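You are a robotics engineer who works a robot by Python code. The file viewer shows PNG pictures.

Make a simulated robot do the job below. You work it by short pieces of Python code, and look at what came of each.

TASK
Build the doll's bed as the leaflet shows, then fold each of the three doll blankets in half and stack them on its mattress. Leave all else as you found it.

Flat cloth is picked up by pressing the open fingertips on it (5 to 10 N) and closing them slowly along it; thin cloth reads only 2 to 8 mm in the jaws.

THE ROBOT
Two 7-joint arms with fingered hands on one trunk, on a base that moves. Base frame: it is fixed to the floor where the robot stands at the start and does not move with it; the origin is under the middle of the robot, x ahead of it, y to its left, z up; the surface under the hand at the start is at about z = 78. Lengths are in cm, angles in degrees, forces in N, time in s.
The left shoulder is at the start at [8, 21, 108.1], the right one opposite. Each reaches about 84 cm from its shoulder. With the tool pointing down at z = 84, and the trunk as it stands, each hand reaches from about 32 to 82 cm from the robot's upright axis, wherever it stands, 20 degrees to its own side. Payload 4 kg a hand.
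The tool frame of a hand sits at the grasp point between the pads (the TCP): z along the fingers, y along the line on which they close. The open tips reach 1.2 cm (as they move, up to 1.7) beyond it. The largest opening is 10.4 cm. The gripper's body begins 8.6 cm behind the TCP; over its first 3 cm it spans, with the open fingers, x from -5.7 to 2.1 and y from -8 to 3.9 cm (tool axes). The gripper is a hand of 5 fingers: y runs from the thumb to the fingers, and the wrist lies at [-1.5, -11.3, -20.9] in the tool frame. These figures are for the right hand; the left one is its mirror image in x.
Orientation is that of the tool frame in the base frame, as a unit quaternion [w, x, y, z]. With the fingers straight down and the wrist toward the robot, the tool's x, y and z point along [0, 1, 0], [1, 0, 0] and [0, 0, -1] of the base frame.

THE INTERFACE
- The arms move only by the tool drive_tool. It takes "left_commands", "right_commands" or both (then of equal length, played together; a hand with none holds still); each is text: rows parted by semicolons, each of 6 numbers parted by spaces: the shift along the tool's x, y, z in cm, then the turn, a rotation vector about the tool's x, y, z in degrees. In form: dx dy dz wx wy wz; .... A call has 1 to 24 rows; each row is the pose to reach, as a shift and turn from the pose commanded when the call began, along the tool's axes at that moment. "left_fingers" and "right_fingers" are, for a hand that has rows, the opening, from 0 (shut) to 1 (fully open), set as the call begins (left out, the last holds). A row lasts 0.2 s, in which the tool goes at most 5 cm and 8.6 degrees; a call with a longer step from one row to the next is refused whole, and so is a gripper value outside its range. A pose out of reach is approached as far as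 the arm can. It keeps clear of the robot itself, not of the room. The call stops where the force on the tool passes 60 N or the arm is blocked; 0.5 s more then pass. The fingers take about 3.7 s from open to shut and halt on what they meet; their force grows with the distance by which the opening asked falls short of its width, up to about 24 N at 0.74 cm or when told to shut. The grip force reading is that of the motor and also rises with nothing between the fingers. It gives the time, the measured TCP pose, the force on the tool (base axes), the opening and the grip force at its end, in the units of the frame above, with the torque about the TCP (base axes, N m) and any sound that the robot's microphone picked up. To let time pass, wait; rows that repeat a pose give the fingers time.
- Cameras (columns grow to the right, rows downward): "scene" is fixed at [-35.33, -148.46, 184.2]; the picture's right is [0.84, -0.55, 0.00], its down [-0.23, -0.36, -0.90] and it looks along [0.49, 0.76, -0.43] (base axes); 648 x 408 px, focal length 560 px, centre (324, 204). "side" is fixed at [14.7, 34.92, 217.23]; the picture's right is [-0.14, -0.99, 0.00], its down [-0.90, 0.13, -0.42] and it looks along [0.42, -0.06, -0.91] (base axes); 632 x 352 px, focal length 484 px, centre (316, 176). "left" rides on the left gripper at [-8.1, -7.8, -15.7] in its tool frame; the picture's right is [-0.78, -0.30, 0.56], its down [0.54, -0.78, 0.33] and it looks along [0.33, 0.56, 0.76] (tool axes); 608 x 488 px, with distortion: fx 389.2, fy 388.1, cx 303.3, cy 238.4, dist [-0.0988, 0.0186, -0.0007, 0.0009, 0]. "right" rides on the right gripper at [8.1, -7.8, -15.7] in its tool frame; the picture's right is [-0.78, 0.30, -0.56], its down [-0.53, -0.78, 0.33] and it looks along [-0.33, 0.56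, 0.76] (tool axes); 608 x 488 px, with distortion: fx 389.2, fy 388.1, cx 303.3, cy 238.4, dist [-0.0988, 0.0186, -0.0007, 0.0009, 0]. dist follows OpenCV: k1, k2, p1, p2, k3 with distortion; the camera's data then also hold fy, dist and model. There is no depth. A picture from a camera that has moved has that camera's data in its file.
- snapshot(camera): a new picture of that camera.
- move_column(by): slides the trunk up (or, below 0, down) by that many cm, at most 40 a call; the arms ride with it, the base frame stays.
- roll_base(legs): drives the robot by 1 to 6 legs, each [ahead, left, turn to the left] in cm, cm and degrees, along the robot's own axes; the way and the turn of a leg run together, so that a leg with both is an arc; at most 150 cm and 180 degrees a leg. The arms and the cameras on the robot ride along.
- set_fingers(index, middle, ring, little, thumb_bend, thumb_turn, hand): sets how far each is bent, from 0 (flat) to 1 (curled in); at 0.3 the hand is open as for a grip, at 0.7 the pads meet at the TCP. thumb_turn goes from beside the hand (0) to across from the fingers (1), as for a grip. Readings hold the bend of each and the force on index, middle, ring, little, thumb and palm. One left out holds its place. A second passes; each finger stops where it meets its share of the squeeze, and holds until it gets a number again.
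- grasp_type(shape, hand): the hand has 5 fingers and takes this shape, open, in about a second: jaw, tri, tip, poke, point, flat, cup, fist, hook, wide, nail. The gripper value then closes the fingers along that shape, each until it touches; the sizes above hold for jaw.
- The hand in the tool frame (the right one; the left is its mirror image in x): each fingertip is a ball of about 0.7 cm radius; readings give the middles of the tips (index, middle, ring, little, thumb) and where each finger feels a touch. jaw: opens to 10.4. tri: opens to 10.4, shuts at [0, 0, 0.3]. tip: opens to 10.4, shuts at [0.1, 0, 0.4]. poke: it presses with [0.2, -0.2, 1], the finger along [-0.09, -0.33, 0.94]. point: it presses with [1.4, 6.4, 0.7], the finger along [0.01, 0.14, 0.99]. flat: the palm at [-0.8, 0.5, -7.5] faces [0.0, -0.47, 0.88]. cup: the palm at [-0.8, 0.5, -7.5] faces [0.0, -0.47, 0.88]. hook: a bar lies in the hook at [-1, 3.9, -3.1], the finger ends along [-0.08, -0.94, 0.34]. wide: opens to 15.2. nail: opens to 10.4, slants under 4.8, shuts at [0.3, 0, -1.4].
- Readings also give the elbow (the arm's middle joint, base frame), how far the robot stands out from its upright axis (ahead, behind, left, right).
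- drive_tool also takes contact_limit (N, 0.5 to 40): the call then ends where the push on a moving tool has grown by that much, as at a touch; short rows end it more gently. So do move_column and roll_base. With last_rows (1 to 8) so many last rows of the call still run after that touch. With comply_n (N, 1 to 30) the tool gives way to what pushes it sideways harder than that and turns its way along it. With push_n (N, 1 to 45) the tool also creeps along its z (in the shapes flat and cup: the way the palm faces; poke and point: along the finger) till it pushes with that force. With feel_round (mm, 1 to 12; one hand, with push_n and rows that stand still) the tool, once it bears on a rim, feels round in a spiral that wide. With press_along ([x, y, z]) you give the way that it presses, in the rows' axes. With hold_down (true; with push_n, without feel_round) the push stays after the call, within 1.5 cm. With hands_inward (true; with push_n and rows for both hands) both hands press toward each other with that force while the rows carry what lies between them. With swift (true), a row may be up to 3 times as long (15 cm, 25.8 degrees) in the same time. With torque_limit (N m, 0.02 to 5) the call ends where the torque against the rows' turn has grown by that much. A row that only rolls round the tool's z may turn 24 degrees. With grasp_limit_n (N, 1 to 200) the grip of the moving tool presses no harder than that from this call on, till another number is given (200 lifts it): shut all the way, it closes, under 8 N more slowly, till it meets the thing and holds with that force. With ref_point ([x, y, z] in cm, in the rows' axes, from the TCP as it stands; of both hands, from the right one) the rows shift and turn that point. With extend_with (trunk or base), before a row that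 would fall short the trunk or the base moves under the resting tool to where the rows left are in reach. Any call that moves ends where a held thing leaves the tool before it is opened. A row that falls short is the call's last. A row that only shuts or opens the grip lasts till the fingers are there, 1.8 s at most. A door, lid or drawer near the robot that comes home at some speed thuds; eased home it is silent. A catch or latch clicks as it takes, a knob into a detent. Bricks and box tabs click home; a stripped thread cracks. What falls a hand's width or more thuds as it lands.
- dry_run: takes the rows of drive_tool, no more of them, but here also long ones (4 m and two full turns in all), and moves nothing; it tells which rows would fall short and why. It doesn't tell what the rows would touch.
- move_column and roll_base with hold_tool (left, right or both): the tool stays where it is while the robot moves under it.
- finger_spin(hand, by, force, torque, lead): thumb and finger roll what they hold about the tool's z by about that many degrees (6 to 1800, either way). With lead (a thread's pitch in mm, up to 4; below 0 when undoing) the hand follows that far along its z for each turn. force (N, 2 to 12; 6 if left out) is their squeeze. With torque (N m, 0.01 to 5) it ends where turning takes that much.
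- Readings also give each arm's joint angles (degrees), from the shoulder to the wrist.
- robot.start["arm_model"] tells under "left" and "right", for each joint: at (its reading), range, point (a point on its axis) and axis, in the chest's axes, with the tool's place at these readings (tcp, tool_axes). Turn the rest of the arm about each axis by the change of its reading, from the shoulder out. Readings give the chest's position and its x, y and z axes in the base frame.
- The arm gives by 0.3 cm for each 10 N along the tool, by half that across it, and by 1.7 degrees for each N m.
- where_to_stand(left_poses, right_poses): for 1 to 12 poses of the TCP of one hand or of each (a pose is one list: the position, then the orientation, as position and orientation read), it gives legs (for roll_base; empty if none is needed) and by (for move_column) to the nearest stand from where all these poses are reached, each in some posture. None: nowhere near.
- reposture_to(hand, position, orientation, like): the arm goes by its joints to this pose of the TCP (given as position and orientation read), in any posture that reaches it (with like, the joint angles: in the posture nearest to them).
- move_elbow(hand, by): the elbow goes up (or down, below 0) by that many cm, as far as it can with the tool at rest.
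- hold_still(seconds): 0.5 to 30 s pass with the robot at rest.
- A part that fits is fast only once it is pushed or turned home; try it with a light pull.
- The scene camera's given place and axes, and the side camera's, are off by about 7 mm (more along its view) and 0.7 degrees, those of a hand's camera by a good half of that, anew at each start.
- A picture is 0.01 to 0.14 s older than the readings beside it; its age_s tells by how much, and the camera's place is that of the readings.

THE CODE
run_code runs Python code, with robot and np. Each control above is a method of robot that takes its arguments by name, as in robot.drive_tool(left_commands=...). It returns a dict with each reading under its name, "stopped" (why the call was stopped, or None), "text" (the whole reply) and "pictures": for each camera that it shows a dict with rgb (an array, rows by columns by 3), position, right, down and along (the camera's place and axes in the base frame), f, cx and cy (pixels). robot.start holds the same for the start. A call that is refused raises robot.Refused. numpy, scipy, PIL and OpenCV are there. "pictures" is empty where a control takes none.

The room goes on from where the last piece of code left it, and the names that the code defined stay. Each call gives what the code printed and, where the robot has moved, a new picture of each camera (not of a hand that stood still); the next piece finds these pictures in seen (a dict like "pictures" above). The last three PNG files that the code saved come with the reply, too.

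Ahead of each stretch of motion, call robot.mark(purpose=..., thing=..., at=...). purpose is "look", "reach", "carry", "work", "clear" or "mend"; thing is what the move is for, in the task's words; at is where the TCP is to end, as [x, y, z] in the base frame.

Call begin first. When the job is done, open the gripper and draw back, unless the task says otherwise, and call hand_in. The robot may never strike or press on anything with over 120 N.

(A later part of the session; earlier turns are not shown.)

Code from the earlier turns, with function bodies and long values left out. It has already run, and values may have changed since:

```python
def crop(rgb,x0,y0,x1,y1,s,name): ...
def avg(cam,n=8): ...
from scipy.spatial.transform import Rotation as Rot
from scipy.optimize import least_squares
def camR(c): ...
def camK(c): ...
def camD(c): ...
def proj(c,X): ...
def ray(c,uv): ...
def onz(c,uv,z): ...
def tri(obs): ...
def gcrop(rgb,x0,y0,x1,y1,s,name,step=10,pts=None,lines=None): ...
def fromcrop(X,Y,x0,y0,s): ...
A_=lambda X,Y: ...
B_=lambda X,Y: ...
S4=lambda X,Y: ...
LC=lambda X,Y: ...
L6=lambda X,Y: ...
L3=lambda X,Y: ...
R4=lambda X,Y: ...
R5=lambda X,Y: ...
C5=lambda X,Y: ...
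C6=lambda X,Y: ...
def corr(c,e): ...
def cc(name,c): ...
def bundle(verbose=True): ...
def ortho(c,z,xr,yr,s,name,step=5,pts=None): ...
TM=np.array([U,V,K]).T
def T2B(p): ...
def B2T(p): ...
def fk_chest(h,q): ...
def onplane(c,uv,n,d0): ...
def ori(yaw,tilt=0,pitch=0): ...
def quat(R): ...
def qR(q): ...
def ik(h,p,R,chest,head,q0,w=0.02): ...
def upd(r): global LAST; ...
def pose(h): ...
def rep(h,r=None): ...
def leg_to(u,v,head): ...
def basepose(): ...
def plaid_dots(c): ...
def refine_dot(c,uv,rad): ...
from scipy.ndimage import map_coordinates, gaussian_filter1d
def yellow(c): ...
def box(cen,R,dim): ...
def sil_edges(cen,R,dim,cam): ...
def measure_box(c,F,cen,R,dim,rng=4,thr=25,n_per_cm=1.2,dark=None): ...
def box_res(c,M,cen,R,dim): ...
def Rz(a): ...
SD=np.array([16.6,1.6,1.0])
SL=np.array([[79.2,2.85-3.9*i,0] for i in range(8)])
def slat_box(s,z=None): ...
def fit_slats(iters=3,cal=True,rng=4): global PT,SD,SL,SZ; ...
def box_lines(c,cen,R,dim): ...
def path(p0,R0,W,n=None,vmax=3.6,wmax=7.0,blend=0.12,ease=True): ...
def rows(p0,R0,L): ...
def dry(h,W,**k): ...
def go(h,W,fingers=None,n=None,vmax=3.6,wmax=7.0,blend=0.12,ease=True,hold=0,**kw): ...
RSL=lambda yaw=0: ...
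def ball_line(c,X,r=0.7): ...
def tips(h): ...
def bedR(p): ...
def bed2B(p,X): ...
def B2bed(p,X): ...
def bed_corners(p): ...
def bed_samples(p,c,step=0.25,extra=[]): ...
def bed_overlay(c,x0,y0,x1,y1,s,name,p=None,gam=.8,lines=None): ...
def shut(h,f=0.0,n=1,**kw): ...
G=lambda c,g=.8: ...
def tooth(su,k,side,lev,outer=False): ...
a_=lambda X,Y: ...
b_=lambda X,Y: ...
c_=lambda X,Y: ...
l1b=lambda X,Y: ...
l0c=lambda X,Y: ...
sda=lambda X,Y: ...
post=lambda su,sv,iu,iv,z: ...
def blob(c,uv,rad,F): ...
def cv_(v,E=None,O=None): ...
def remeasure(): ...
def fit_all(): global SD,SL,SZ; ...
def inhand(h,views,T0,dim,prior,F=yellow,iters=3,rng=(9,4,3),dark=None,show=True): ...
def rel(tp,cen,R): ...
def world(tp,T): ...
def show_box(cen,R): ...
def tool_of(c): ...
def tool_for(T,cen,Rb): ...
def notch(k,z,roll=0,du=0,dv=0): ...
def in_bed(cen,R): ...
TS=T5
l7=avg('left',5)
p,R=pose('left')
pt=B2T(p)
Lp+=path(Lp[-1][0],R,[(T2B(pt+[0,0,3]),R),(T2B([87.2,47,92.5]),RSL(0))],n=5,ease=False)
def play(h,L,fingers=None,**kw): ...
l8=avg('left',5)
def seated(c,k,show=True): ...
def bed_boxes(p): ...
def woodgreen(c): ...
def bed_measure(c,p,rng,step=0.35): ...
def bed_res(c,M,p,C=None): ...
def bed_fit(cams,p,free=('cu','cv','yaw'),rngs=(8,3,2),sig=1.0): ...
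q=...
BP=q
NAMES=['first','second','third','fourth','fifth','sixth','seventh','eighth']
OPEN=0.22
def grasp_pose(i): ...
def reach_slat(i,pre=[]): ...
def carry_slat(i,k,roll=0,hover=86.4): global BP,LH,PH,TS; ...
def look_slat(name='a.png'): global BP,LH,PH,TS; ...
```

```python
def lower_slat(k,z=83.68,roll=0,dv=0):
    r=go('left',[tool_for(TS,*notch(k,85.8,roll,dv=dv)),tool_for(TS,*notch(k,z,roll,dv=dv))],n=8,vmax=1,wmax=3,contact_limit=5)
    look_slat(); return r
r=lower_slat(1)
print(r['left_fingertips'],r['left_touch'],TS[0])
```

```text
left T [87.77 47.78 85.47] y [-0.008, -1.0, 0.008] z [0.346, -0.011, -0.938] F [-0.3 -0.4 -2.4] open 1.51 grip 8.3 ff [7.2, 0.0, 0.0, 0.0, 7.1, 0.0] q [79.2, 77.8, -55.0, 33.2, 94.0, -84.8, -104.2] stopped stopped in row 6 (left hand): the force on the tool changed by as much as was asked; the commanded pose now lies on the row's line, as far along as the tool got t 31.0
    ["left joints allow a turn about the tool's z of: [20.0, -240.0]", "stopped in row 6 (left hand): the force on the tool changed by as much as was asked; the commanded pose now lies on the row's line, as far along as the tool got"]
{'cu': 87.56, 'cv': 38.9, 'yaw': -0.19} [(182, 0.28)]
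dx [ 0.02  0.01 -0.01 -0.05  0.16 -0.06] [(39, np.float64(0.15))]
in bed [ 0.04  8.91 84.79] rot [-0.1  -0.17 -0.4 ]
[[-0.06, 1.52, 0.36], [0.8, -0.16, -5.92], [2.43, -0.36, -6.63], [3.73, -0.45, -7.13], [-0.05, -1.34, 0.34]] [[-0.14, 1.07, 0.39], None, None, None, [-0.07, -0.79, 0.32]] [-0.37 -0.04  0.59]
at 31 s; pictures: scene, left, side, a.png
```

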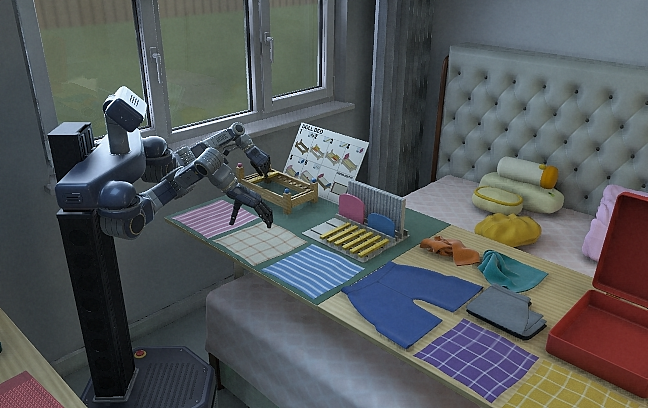

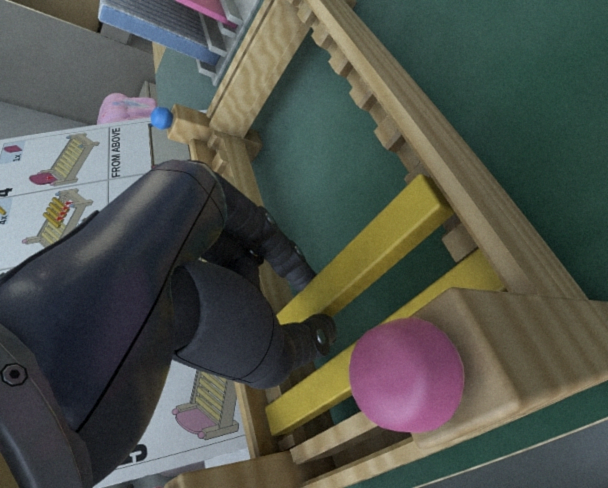

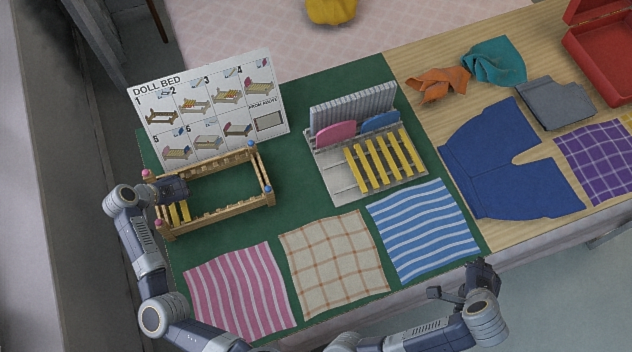

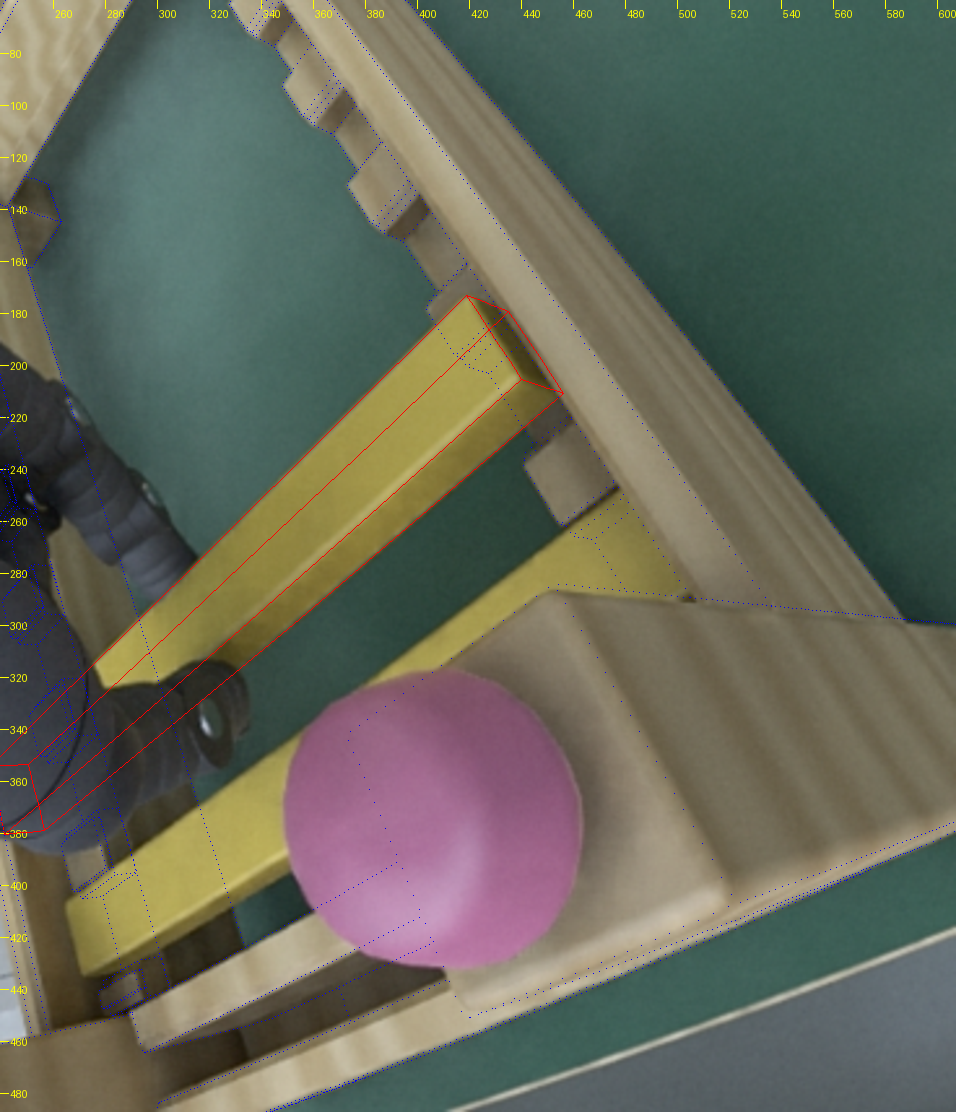

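```python
r=go('left',[tool_for(TS,*notch(1,83.68))],n=4,vmax=1,wmax=3,contact_limit=9)
look_slat()
print(r['left_fingertips'],r['left_touch'],TS[0])
```

```text
left T [87.73 47.69 84.41] y [0.001, -1.0, 0.008] z [0.346, -0.007, -0.938] F [-0.5 -0.4 -1.7] open 1.54 grip 7.8 ff [7.5, 0.0, 0.0, 0.1, 7.5, 0.0] q [79.4, 76.6, -55.1, 33.7, 93.4, -83.8, -104.1] stopped None t 32.1
    ["left joints allow a turn about the tool's z of: [20.0, -240.0]"]
{'cu': 87.55, 'cv': 38.89, 'yaw': -0.31} [(194, 0.3)]
dx [-0.    0.01 -0.   -0.03  0.48  0.49] [(35, np.float64(0.13))]
in bed [-0.01  8.84 83.73] rot [-0.1   0.28  0.68]
[[0.0, 1.41, 0.4], [0.8, -0.16, -5.92], [2.43, -0.36, -6.63], [3.73, -0.45, -7.13], [-0.13, -1.46, 0.32]] [[0.04, 1.0, 0.33], None, None, None, [-0.15, -0.73, 0.3]] [-0.37 -0.05  0.59]
at 32 s; pictures: scene, left, side, a.png
```

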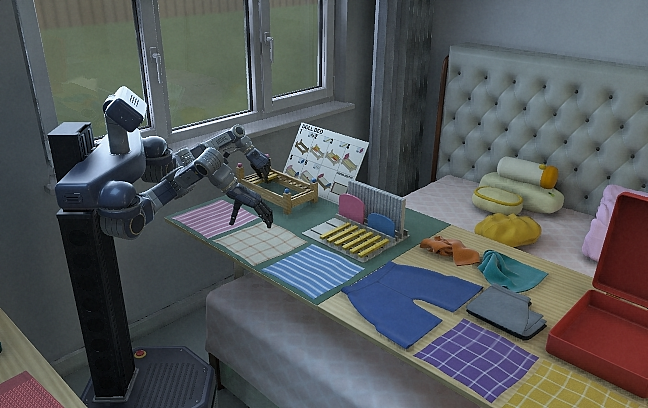

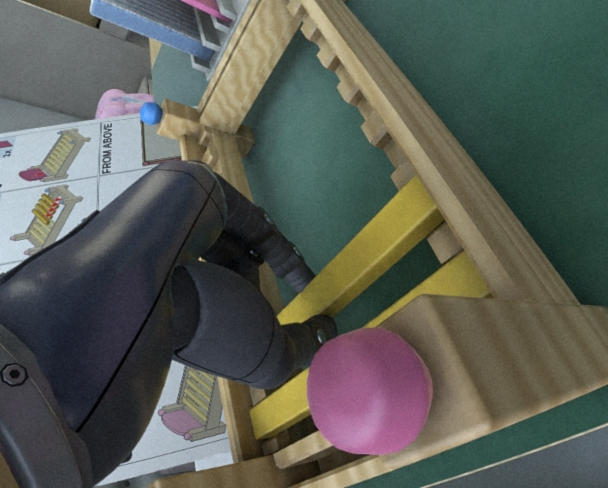

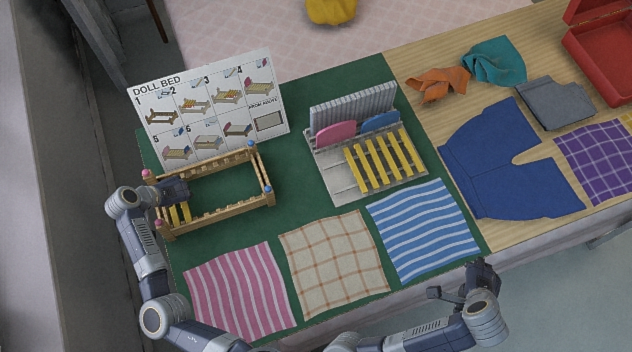

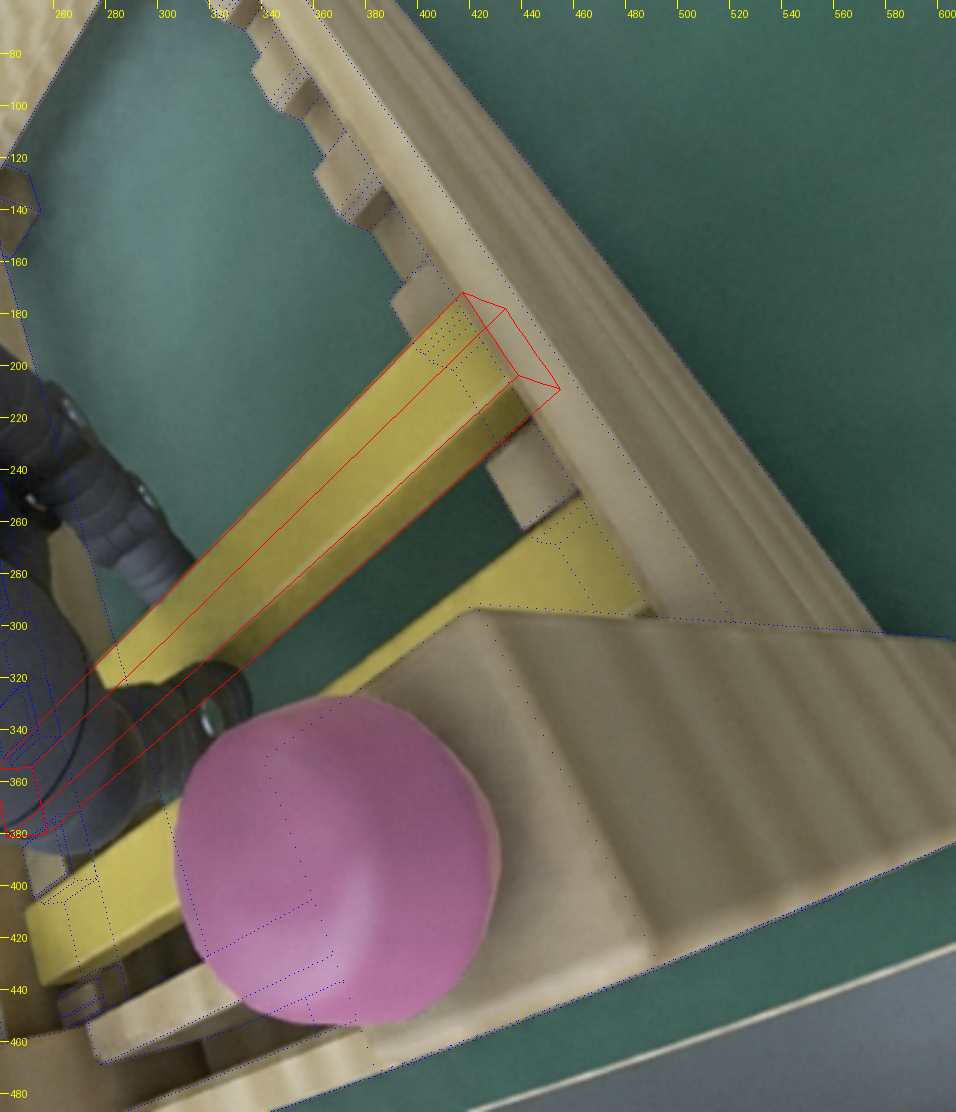

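```python
OPEN=0.21
def grasp_pose(i):
    s=SL[i]; return T2B([s[0]-.03,s[1]-.08,80.48]),RSL(s[2])
def leave(shift=-0.1):
    p,R=pose('left'); pt=B2T(p)
    return [(p,R)],[(T2B(pt+[0,shift,3.0]),R),(T2B([pt[0]-.3,max(pt[1]-3,min(pt[1],27.5)),91.5]),R)]
def reach_slat(i,from_bed=True):
    g,R=grasp_pose(i); gt=B2T(g)
    robot.mark(purpose='reach',thing=NAMES[i]+' slat',at=g.tolist())
    L0,pre=leave() if from_bed else ([],[])
    W=pre+([(T2B([84.5,20,92.5]),R)] if from_bed else [])+[(T2B([79.3,max(6,gt[1]+5),87.5]),R),(T2B(gt+[0,0,2.6]),R)]
    p0,R0=pose('left'); L=L0+path(p0,R0,W,vmax=4.2,blend=.07)
    play('left',L,OPEN); down_slat(i)
def down_slat(i):
    c=avg('left',3); I=(np.zeros(3),np.eye(3))
    T=inhand('left',[(cc('left',c),I,1.0)],slat_box(SL[i]),SD,np.array([.2,.2,.02,.2,.1,2]),rng=(6,3,3))
    t=B2T(T[0]); SL[i]=[t[0],t[1],np.degrees(Rot.from_matrix(TM.T@T[1]).as_rotvec())[2]]; print('slat',SL[i])
    g,R=grasp_pose(i); go('left',[(g+[0,0,1.6],R),(g,R)],n=4,ease=False)
def lower_slat(k,z=83.68,roll=0,dv=0):
    r=go('left',[tool_for(TS,*notch(k,85.8,roll,dv=dv)),tool_for(TS,*notch(k,z,roll,dv=dv))],n=8,vmax=1,wmax=3,contact_limit=9)
    look_slat(); return r
reach_slat(2)
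carry_slat(2,2)
```

```text
left T [79.08 -5.02 83.04] y [-0.006, -1.0, -0.002] z [0.337, 0.0, -0.941] F [-1.   0.4 -0.1] open 2.09 grip 0.1 ff [0.0, 0.1, 0.0, 0.0, 0.0, 0.0] q [26.9, 77.0, -68.1, 40.6, 74.2, -53.4, -45.0] stopped None t 36.7
dx [-0.06  0.01 -0.   -0.   -0.   -0.07] [(50, np.float64(0.12))]
slat [79.08 -4.86 -0.41]
left T [79.09 -4.87 80.46] y [-0.006, -1.0, -0.0] z [0.337, -0.002, -0.941] F [ 0.6 -2.9 -0.5] open 2.09 grip 0.1 ff [0.0, 0.0, 0.0, 0.0, 0.0, 0.0] q [26.6, 74.3, -68.0, 39.6, 73.4, -51.0, -46.5] stopped None t 38.0
    ["left joints allow a turn about the tool's z of: [20.0, -120.0]"]
left T [79.11 -4.88 80.48] y [-0.006, -1.0, -0.0] z [0.337, -0.002, -0.941] F [ 0.5 -2.7 -0.2] open 1.51 grip 7.5 ff [7.7, 0.0, 0.0, 0.0, 7.7, 0.0] q [26.6, 74.4, -68.0, 39.6, 73.4, -51.0, -46.5] stopped None t 39.1
   tips [-0.15, 1.3, 0.42] [0.04, -1.43, 0.21]
dx [-0.02  0.13 -0.01  0.13 -0.   -0.45] [(43, np.float64(0.12))]
centre [79.07 -4.68 79.95] rot(u,v,z) [ 0.13 -0.   -1.85]
left T [87.57 43.98 86.83] y [0.017, -1.0, 0.008] z [0.343, -0.002, -0.94] F [-1.4 -1.9 -2.8] open 1.28 grip 8.1 ff [7.9, 0.0, 0.1, 0.1, 7.8, 0.1] q [78.9, 76.5, -54.9, 41.7, 92.0, -82.7, -95.0] stopped None t 42.8
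    ["left joints allow a turn about the tool's z of: [30.0, -240.0]"]
{'cu': 87.56, 'cv': 38.89, 'yaw': -0.23} [(130, 0.31)]
dx [-0.01  0.03 -0.01 -0.13 -0.43  1.66] [(42, np.float64(0.18))]
in bed [-0.05  5.33 86.3 ] rot [-0.5  -0.76  1.37]
at 43 s; pictures: scene, left, side, a.png
```

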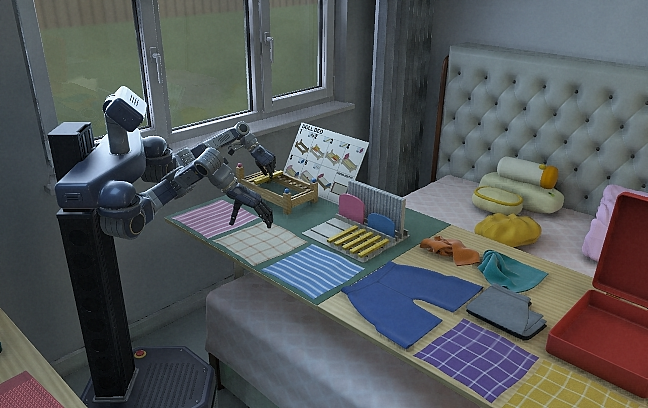

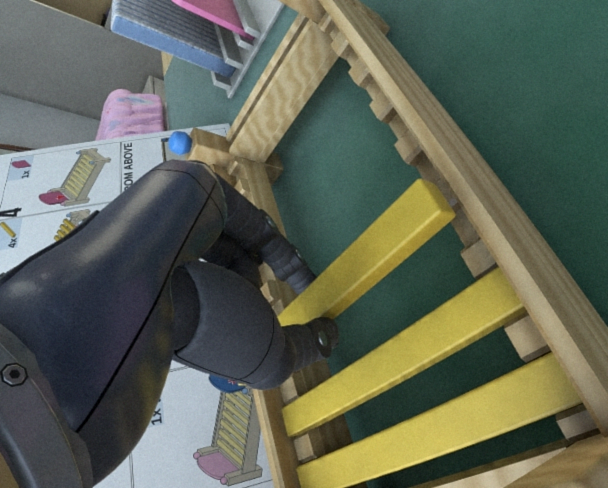

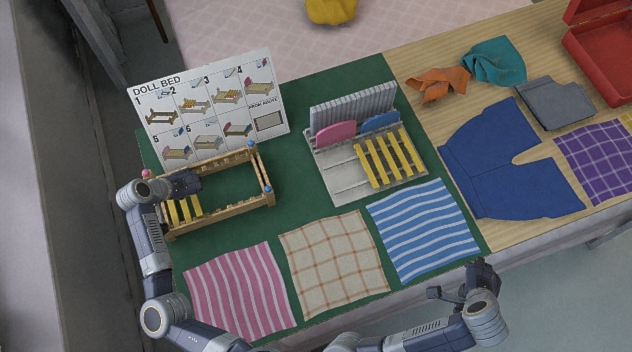

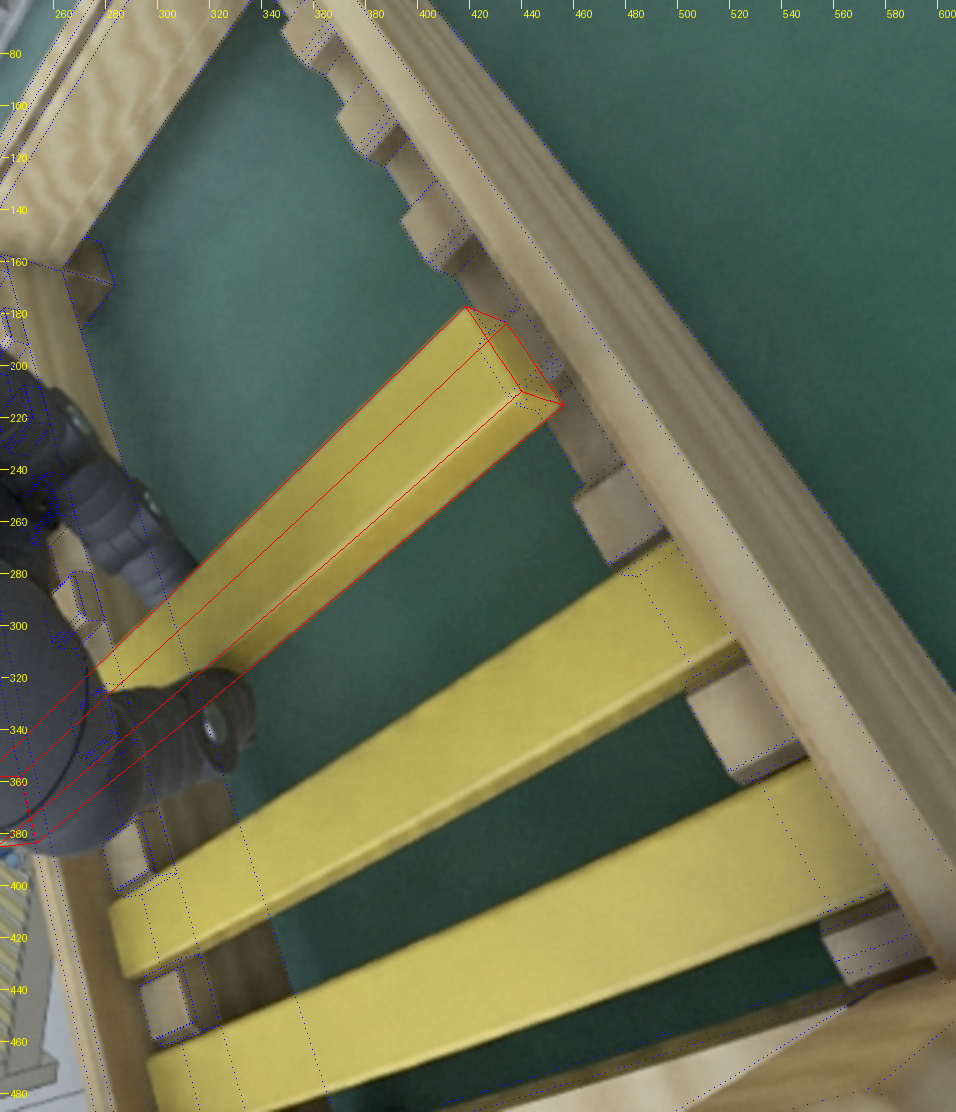

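```python
r=lower_slat(2)
def ok_in(k):
    cen,Rb=world(PH,TS); b=B2bed(BP,cen); a=np.degrees(Rot.from_matrix(bedR(BP).T@Rb).as_rotvec())
    return abs(b[0])<.25 and abs(b[1]-(3.5-k)*BP['pitch'])<.2 and b[2]<83.95 and abs(a[1])<1.5 and abs(a[2])<1.5
print(ok_in(2))
if ok_in(2):
    reach_slat(3); carry_slat(3,3)
```

```text
left T [87.63 44.03 84.31] y [-0.002, -1.0, -0.005] z [0.328, 0.004, -0.945] F [ 0.  0. -2.] open 1.19 grip 8.0 ff [7.6, 0.1, 0.0, 0.0, 7.7, 0.1] q [77.5, 75.0, -55.2, 38.8, 91.0, -82.3, -98.1] stopped None t 44.6
    ["left joints allow a turn about the tool's z of: [30.0, -240.0]"]
{'cu': 87.53, 'cv': 38.92, 'yaw': -0.27} [(123, 0.3)]
dx [-0.   -0.04  0.   -0.29 -0.88 -0.62] [(34, np.float64(0.18))]
in bed [ 0.02  5.31 83.78] rot [-0.04 -0.76 -0.28]
True
left T [79.04 -8.91 83.02] y [-0.01, -1.0, -0.003] z [0.341, -0.001, -0.94] F [ 0.1 -0.  -2. ] open 2.41 grip 0.0 ff [0.1, 0.0, 0.0, 0.0, 0.1, 0.1] q [17.8, 79.5, -66.5, 28.3, 75.7, -51.4, -48.8] stopped None t 49.3
dx [-0.08  0.06 -0.   -0.   -0.   -0.01] [(50, np.float64(0.13))]
slat [79.06 -8.73 -0.31]
left T [79.01 -8.83 80.48] y [-0.002, -1.0, 0.001] z [0.343, -0.002, -0.939] F [ 0.5 -1.5 -1.4] open 2.41 grip 0.0 ff [0.0, 0.0, 0.0, 0.0, 0.1, 0.0] q [17.5, 76.9, -66.1, 27.5, 75.1, -48.9, -49.7] stopped None t 50.5
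    ["left joints allow a turn about the tool's z of: [10.0, -100.0]"]
left T [79.02 -8.81 80.52] y [-0.003, -1.0, 0.003] z [0.342, -0.004, -0.94] F [ 0.6 -1.5 -1.5] open 1.62 grip 8.1 ff [6.8, 0.1, 0.1, 0.1, 6.9, 0.0] q [17.6, 77.0, -66.1, 27.6, 75.0, -48.9, -49.6] stopped None t 51.8
   tips [-0.13, 1.42, 0.38] [-0.08, -1.4, 0.19]
dx [-0.03 -0.04 -0.01  0.04 -0.01 -0.13] [(43, np.float64(0.12))]
centre [79.03 -8.72 79.95] rot(u,v,z) [ 0.04 -0.01 -1.45]
left T [87.47 40.65 86.93] y [0.02, -1.0, 0.003] z [0.343, 0.004, -0.939] F [-0.5  0.1 -1.2] open 1.59 grip 7.9 ff [6.7, 0.1, 0.0, 0.0, 6.8, 0.0] q [77.5, 75.6, -55.9, 46.4, 90.7, -80.6, -89.6] stopped None t 55.5
    ["left joints allow a turn about the tool's z of: [40.0, -240.0]"]
{'cu': 87.54, 'cv': 38.89, 'yaw': -0.29} [(107, 0.31)]
dx [ 0.   -0.01  0.01 -0.04  0.26  0.81] [(42, np.float64(0.11))]
in bed [-0.07  1.85 86.37] rot [0.   0.21 0.95]
at 56 s; pictures: scene, left, side, a.png
```

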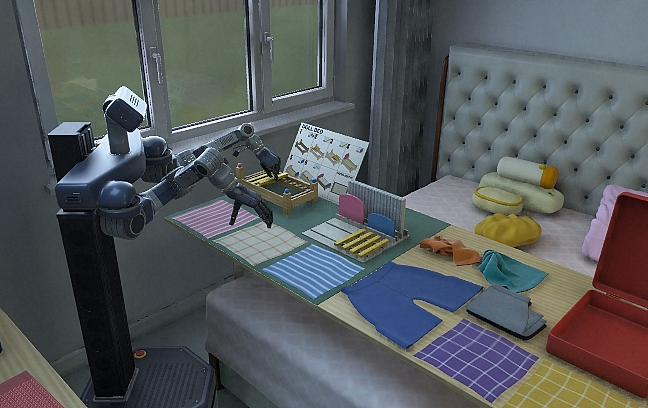

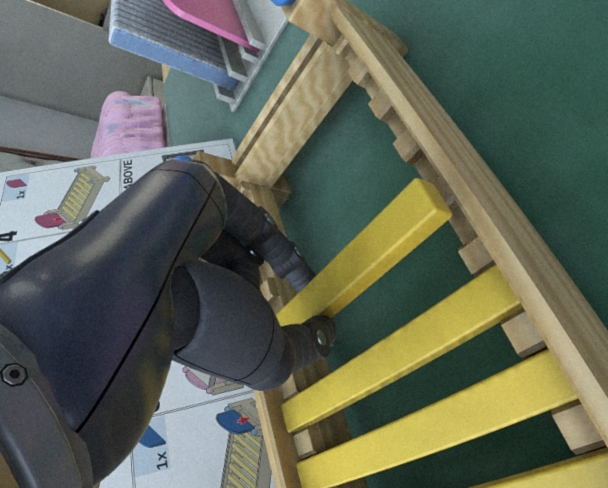

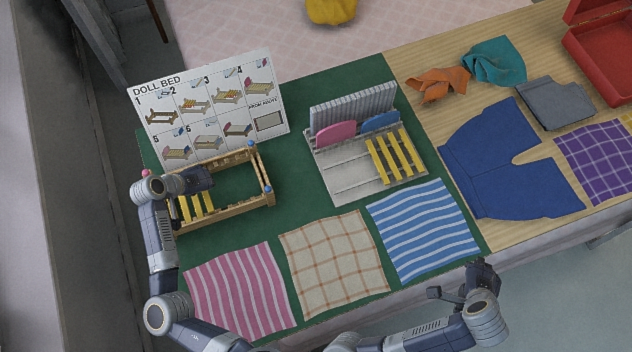

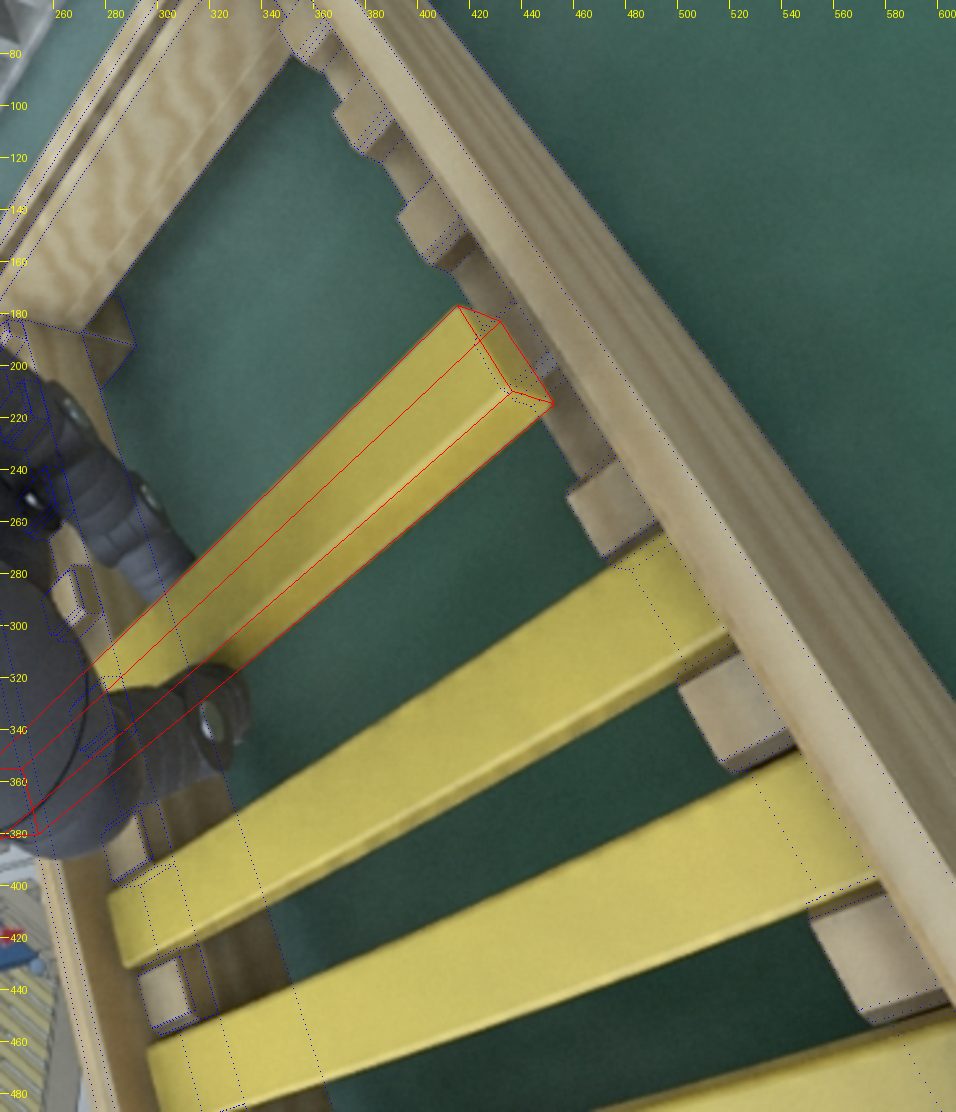

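```python
r=lower_slat(3); print(ok_in(3))
if ok_in(3):
    g,R=grasp_pose(4)
    robot.mark(purpose='reach',thing='fifth slat',at=g.tolist())
    L0,pre=leave(); p0,R0=pose('left')
    play('left',L0+path(p0,R0,pre+[(T2B([84.5,20,92.5]),R),(T2B([79.2,6,87.5]),R),(T2B([79.2,2.3,86]),R)],vmax=4.2,blend=.07),OPEN)
    r=upd(robot.roll_base(legs=[leg_to(9.05,14.9,-45)])); print(basepose(),r['stopped']); rep('left')
```

```text
left T [87.55 40.53 84.21] y [-0.002, -1.0, 0.001] z [0.345, -0.002, -0.939] F [-0.1 -0.4  1.4] open 1.59 grip 8.0 ff [6.7, 0.0, 0.0, 0.0, 6.8, 0.1] q [76.8, 73.0, -55.8, 44.7, 89.9, -79.3, -93.4] stopped None t 57.6
    ["left joints allow a turn about the tool's z of: [40.0, -240.0]"]
{'cu': 87.54, 'cv': 38.89, 'yaw': -0.26} [(114, 0.3)]
dx [-0.   -0.03  0.01 -0.1  -0.41 -0.53] [(34, np.float64(0.12))]
in bed [ 0.01  1.71 83.66] rot [ 0.   -0.3  -0.87]
True
left T [79.32  2.23 86.06] y [-0.031, -1.0, -0.0] z [0.34, -0.01, -0.94] F [-1.   0.2 -0.5] open 2.35 grip 0.1 ff [0.0, 0.0, 0.0, 0.1, 0.1, 0.0] q [40.8, 76.4, -67.4, 56.2, 75.2, -59.9, -45.4] stopped None t 61.4
(array([ 8.62, 14.82]), np.float64(-45.05)) None
left T [ 79.07 -12.99  86.12] y [-0.039, -0.999, 0.002] z [0.341, -0.016, -0.94] F [-0.6 -1.5  0.7] open 2.35 grip 0.1 ff [0.0, 0.0, 0.0, 0.0, 0.0, 0.1] q [41.0, 76.4, -67.4, 56.4, 75.2, -59.8, -45.4] stopped None t 63.4
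at 63 s; pictures: scene, right, left, side, a.png
```

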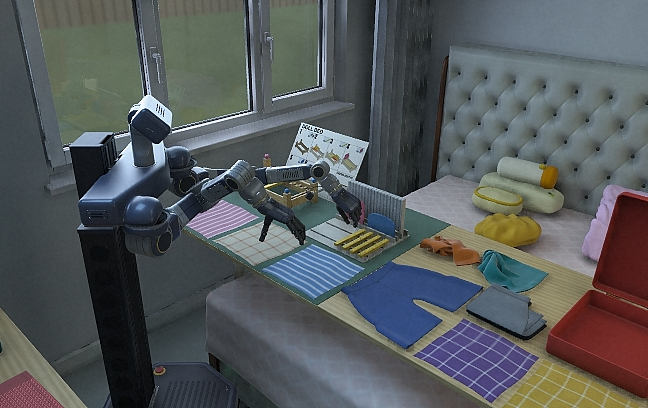

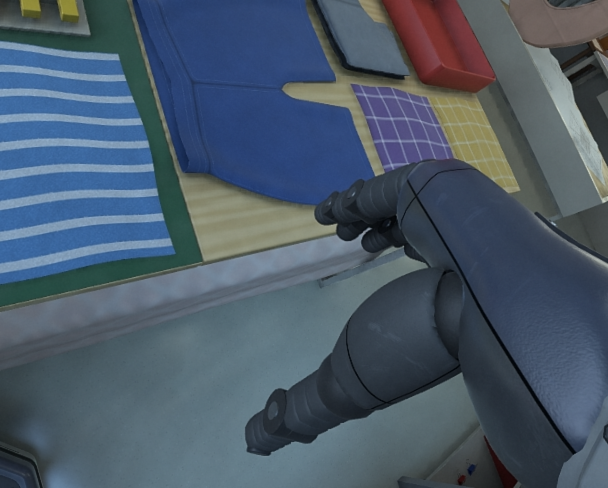

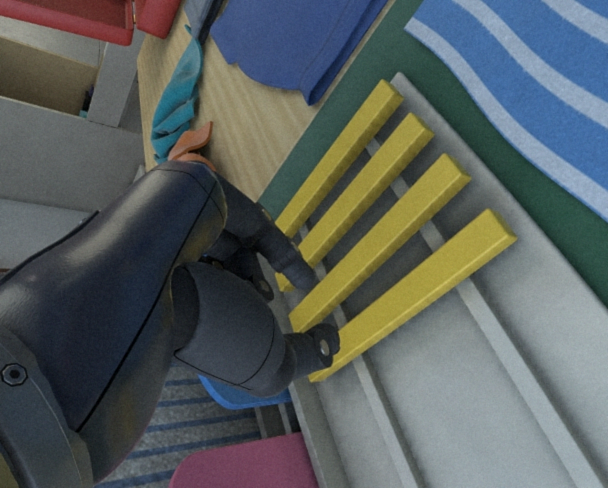

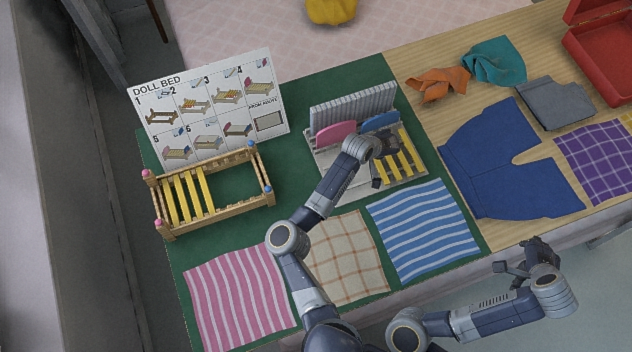

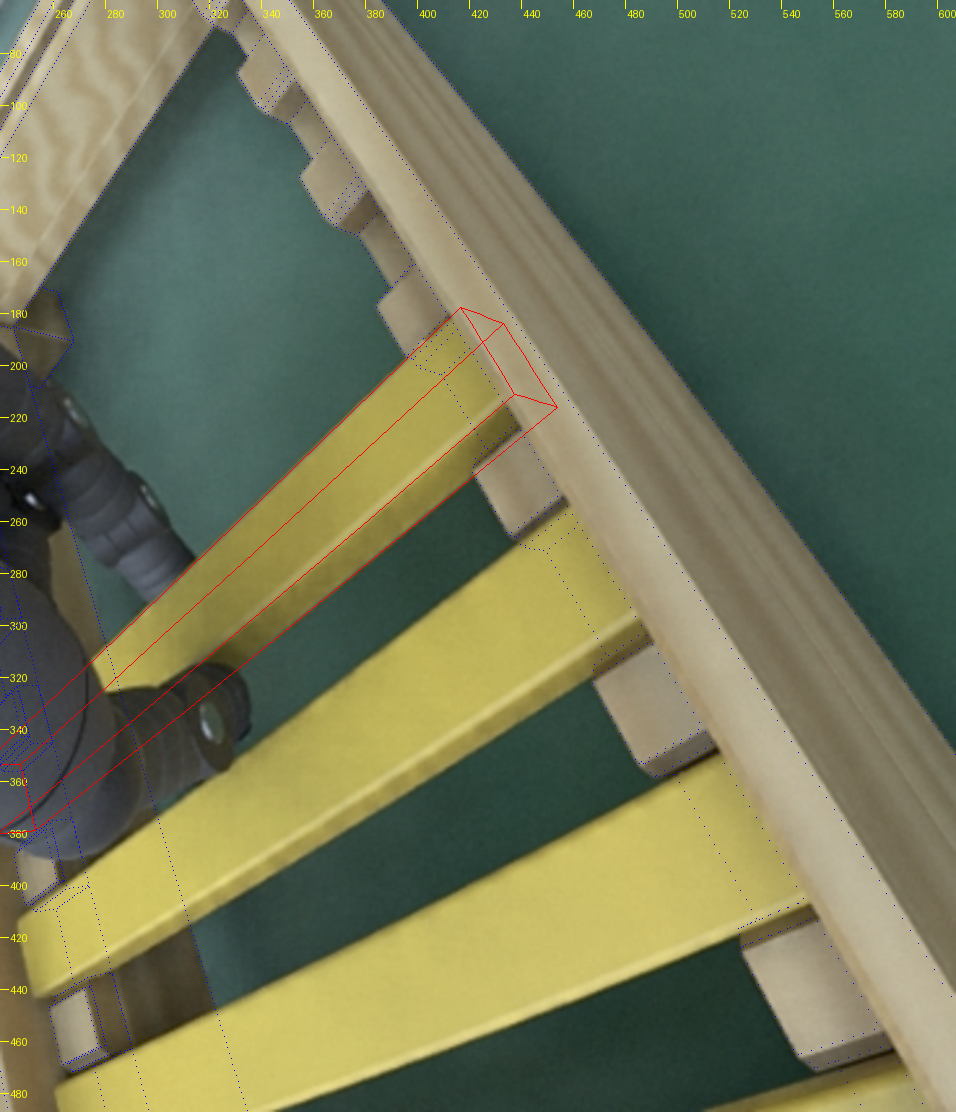

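```python
l9=avg('left',5); sd9=avg('side',6)
r=dry('left',[grasp_pose(4),(T2B([87.6,34,92]),RSL()),(T2B([87.7,37.2,84.2]),RSL()),grasp_pose(7),(grasp_pose(7)[0]+[0,0,4],RSL()),(T2B([87.7,26.5,84.5]),RSL())])
if 'every row is in reach' in r['text']:
    def down_slat(i,n=4):
        c=avg('left',3); I=(np.zeros(3),np.eye(3))
        T=inhand('left',[(cc('left',c),I,1.0)],slat_box(SL[i]),SD,np.array([.2,.2,.02,.2,.1,2]),rng=(6,3,3))
        t=B2T(T[0]); SL[i]=[t[0],t[1],np.degrees(Rot.from_matrix(TM.T@T[1]).as_rotvec())[2]]; print('slat',SL[i])
        g,R=grasp_pose(i); go('left',[(g+[0,0,1.8],R),(g,R)],n=n,ease=n>4)
    down_slat(4,7); carry_slat(4,4)
```

```text
every row is in reach
left fingertips at the last pose, as now bent (base frame): [[80.1, 43.7, 84.1], [78.6, 45.6, 89.3], [79.8, 46.2, 90.6], [80.7, 46.5, 91.6], [79.2, 47.3, 84.2]]
dx [-0.08  0.04  0.    0.   -0.02  0.08] [(64, np.float64(0.21))]
slat [ 79.14 -12.59  -1.91]
left T [ 79.16 -12.69  80.46] y [-0.031, -1.0, 0.002] z [0.34, -0.012, -0.94] F [-2.1 -2.5 -1. ] open 2.35 grip 0.0 ff [0.1, 0.1, 0.0, 0.1, 0.0, 0.0] q [41.0, 70.2, -68.4, 54.9, 72.3, -54.9, -47.8] stopped None t 65.0
    ["left joints allow a turn about the tool's z of: [40.0, -150.0]"]
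left T [ 79.14 -12.69  80.47] y [-0.031, -1.0, 0.002] z [0.34, -0.012, -0.94] F [-2.1 -2.4 -1. ] open 1.51 grip 8.0 ff [6.9, 0.0, 0.1, 0.0, 6.8, 0.1] q [41.0, 70.2, -68.4, 55.0, 72.4, -54.9, -47.8] stopped None t 66.3
   tips [0.06, 1.42, 0.37] [0.02, -1.37, 0.2]
dx [-0.01 -0.02 -0.01 -0.11 -0.04  1.11] [(43, np.float64(0.14))]
centre [ 79.12 -12.56  79.95] rot(u,v,z) [-0.12 -0.04 -1.8 ]
left T [87.58 37.02 87.05] y [-0.006, -1.0, -0.004] z [0.343, 0.002, -0.939] F [ 1.3 -0.9 -0.2] open 1.48 grip 8.1 ff [6.8, 0.0, 0.1, 0.1, 6.8, 0.1] q [79.9, 81.7, -53.1, 25.4, 93.4, -89.1, -109.7] stopped None t 70.0
    ["left joints allow a turn about the tool's z of: [10.0, -240.0]"]
{'cu': 87.55, 'cv': 38.9, 'yaw': -0.27} [(125, 0.32)]
dx [-0.    0.03 -0.02  0.03  0.02  0.24] [(41, np.float64(0.15))]
in bed [ 0.02 -1.72 86.51] rot [ 0.23 -0.19  0.17]
at 70 s; pictures: scene, left, side, a.png
```

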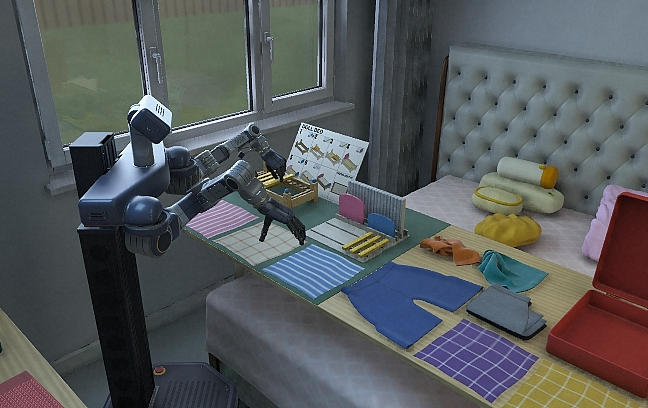

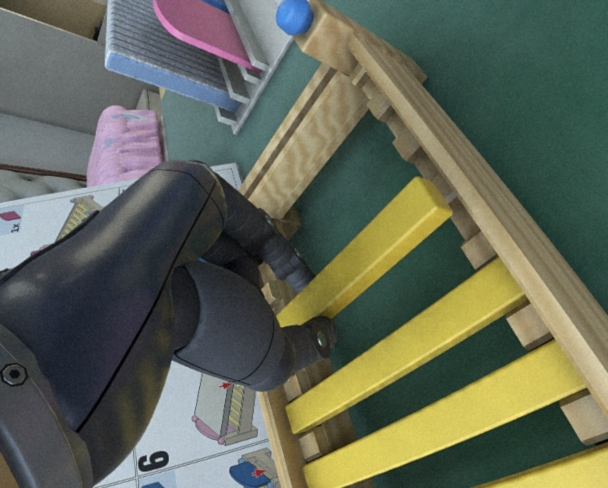

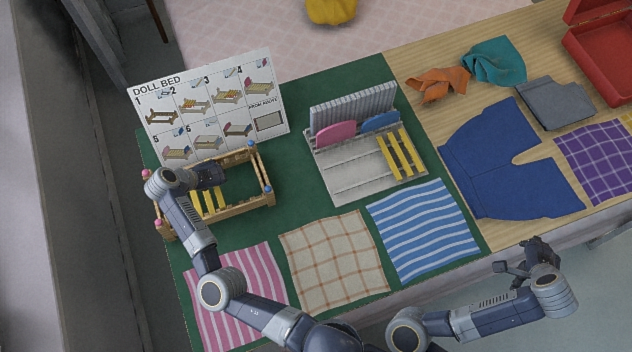

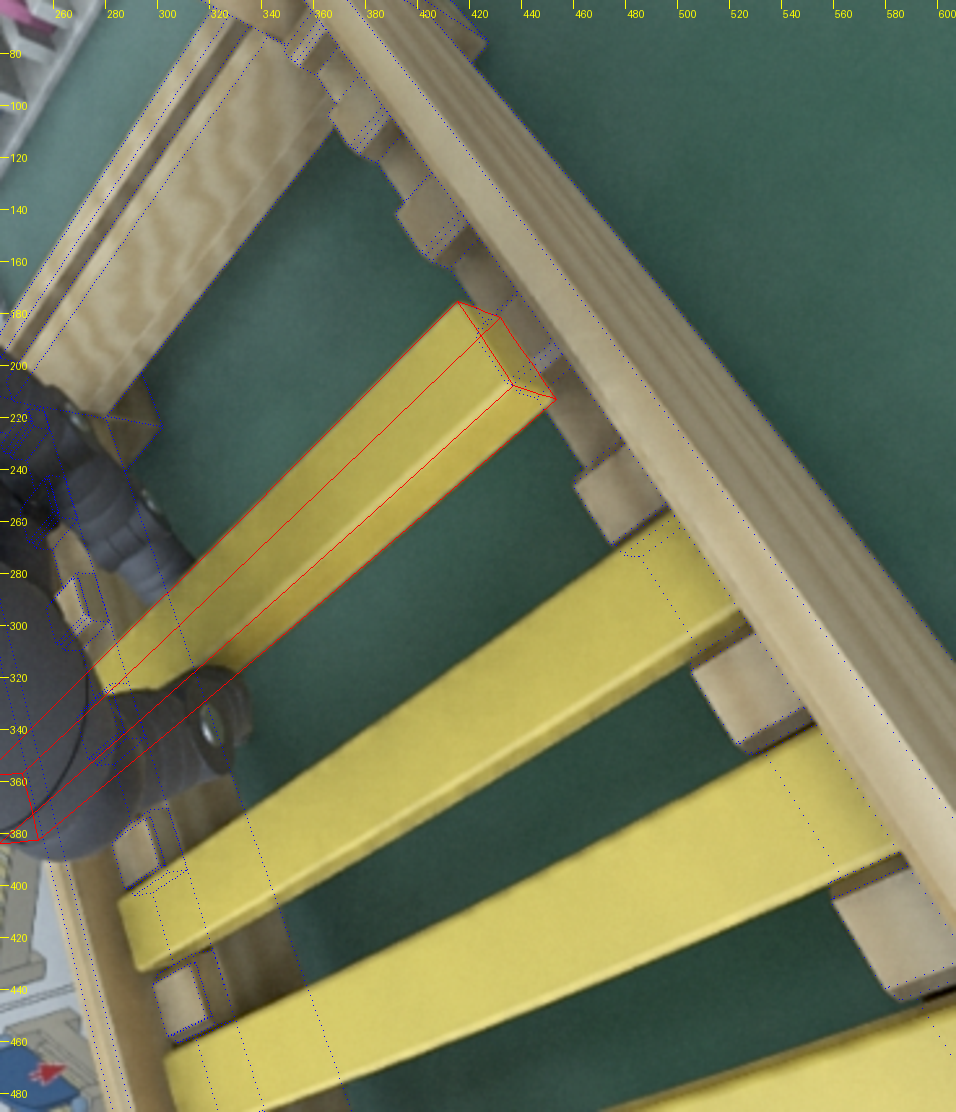

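```python
r=lower_slat(4); print(ok_in(4))
if ok_in(4):
    reach_slat(5); carry_slat(5,5)
```

```text
left T [87.6  36.92 84.69] y [-0.009, -1.0, 0.002] z [0.343, -0.005, -0.94] F [-1.8 -0.4  6.6] open 1.51 grip 8.1 ff [7.4, 0.0, 0.0, 0.1, 8.0, 0.0] q [79.1, 79.7, -52.7, 23.5, 92.7, -87.6, -112.1] stopped None t 71.9
    ["left joints allow a turn about the tool's z of: [10.0, -240.0]"]
{'cu': 87.54, 'cv': 38.9, 'yaw': -0.22} [(112, 0.26)]
dx [-0.   -0.27  0.04 -0.1  -1.45 -3.87] [(35, np.float64(0.34))]
in bed [ 0.04 -2.1  84.19] rot [-0.18 -1.6  -3.92]
False
at 72 s; pictures: scene, left, side, a.png
```

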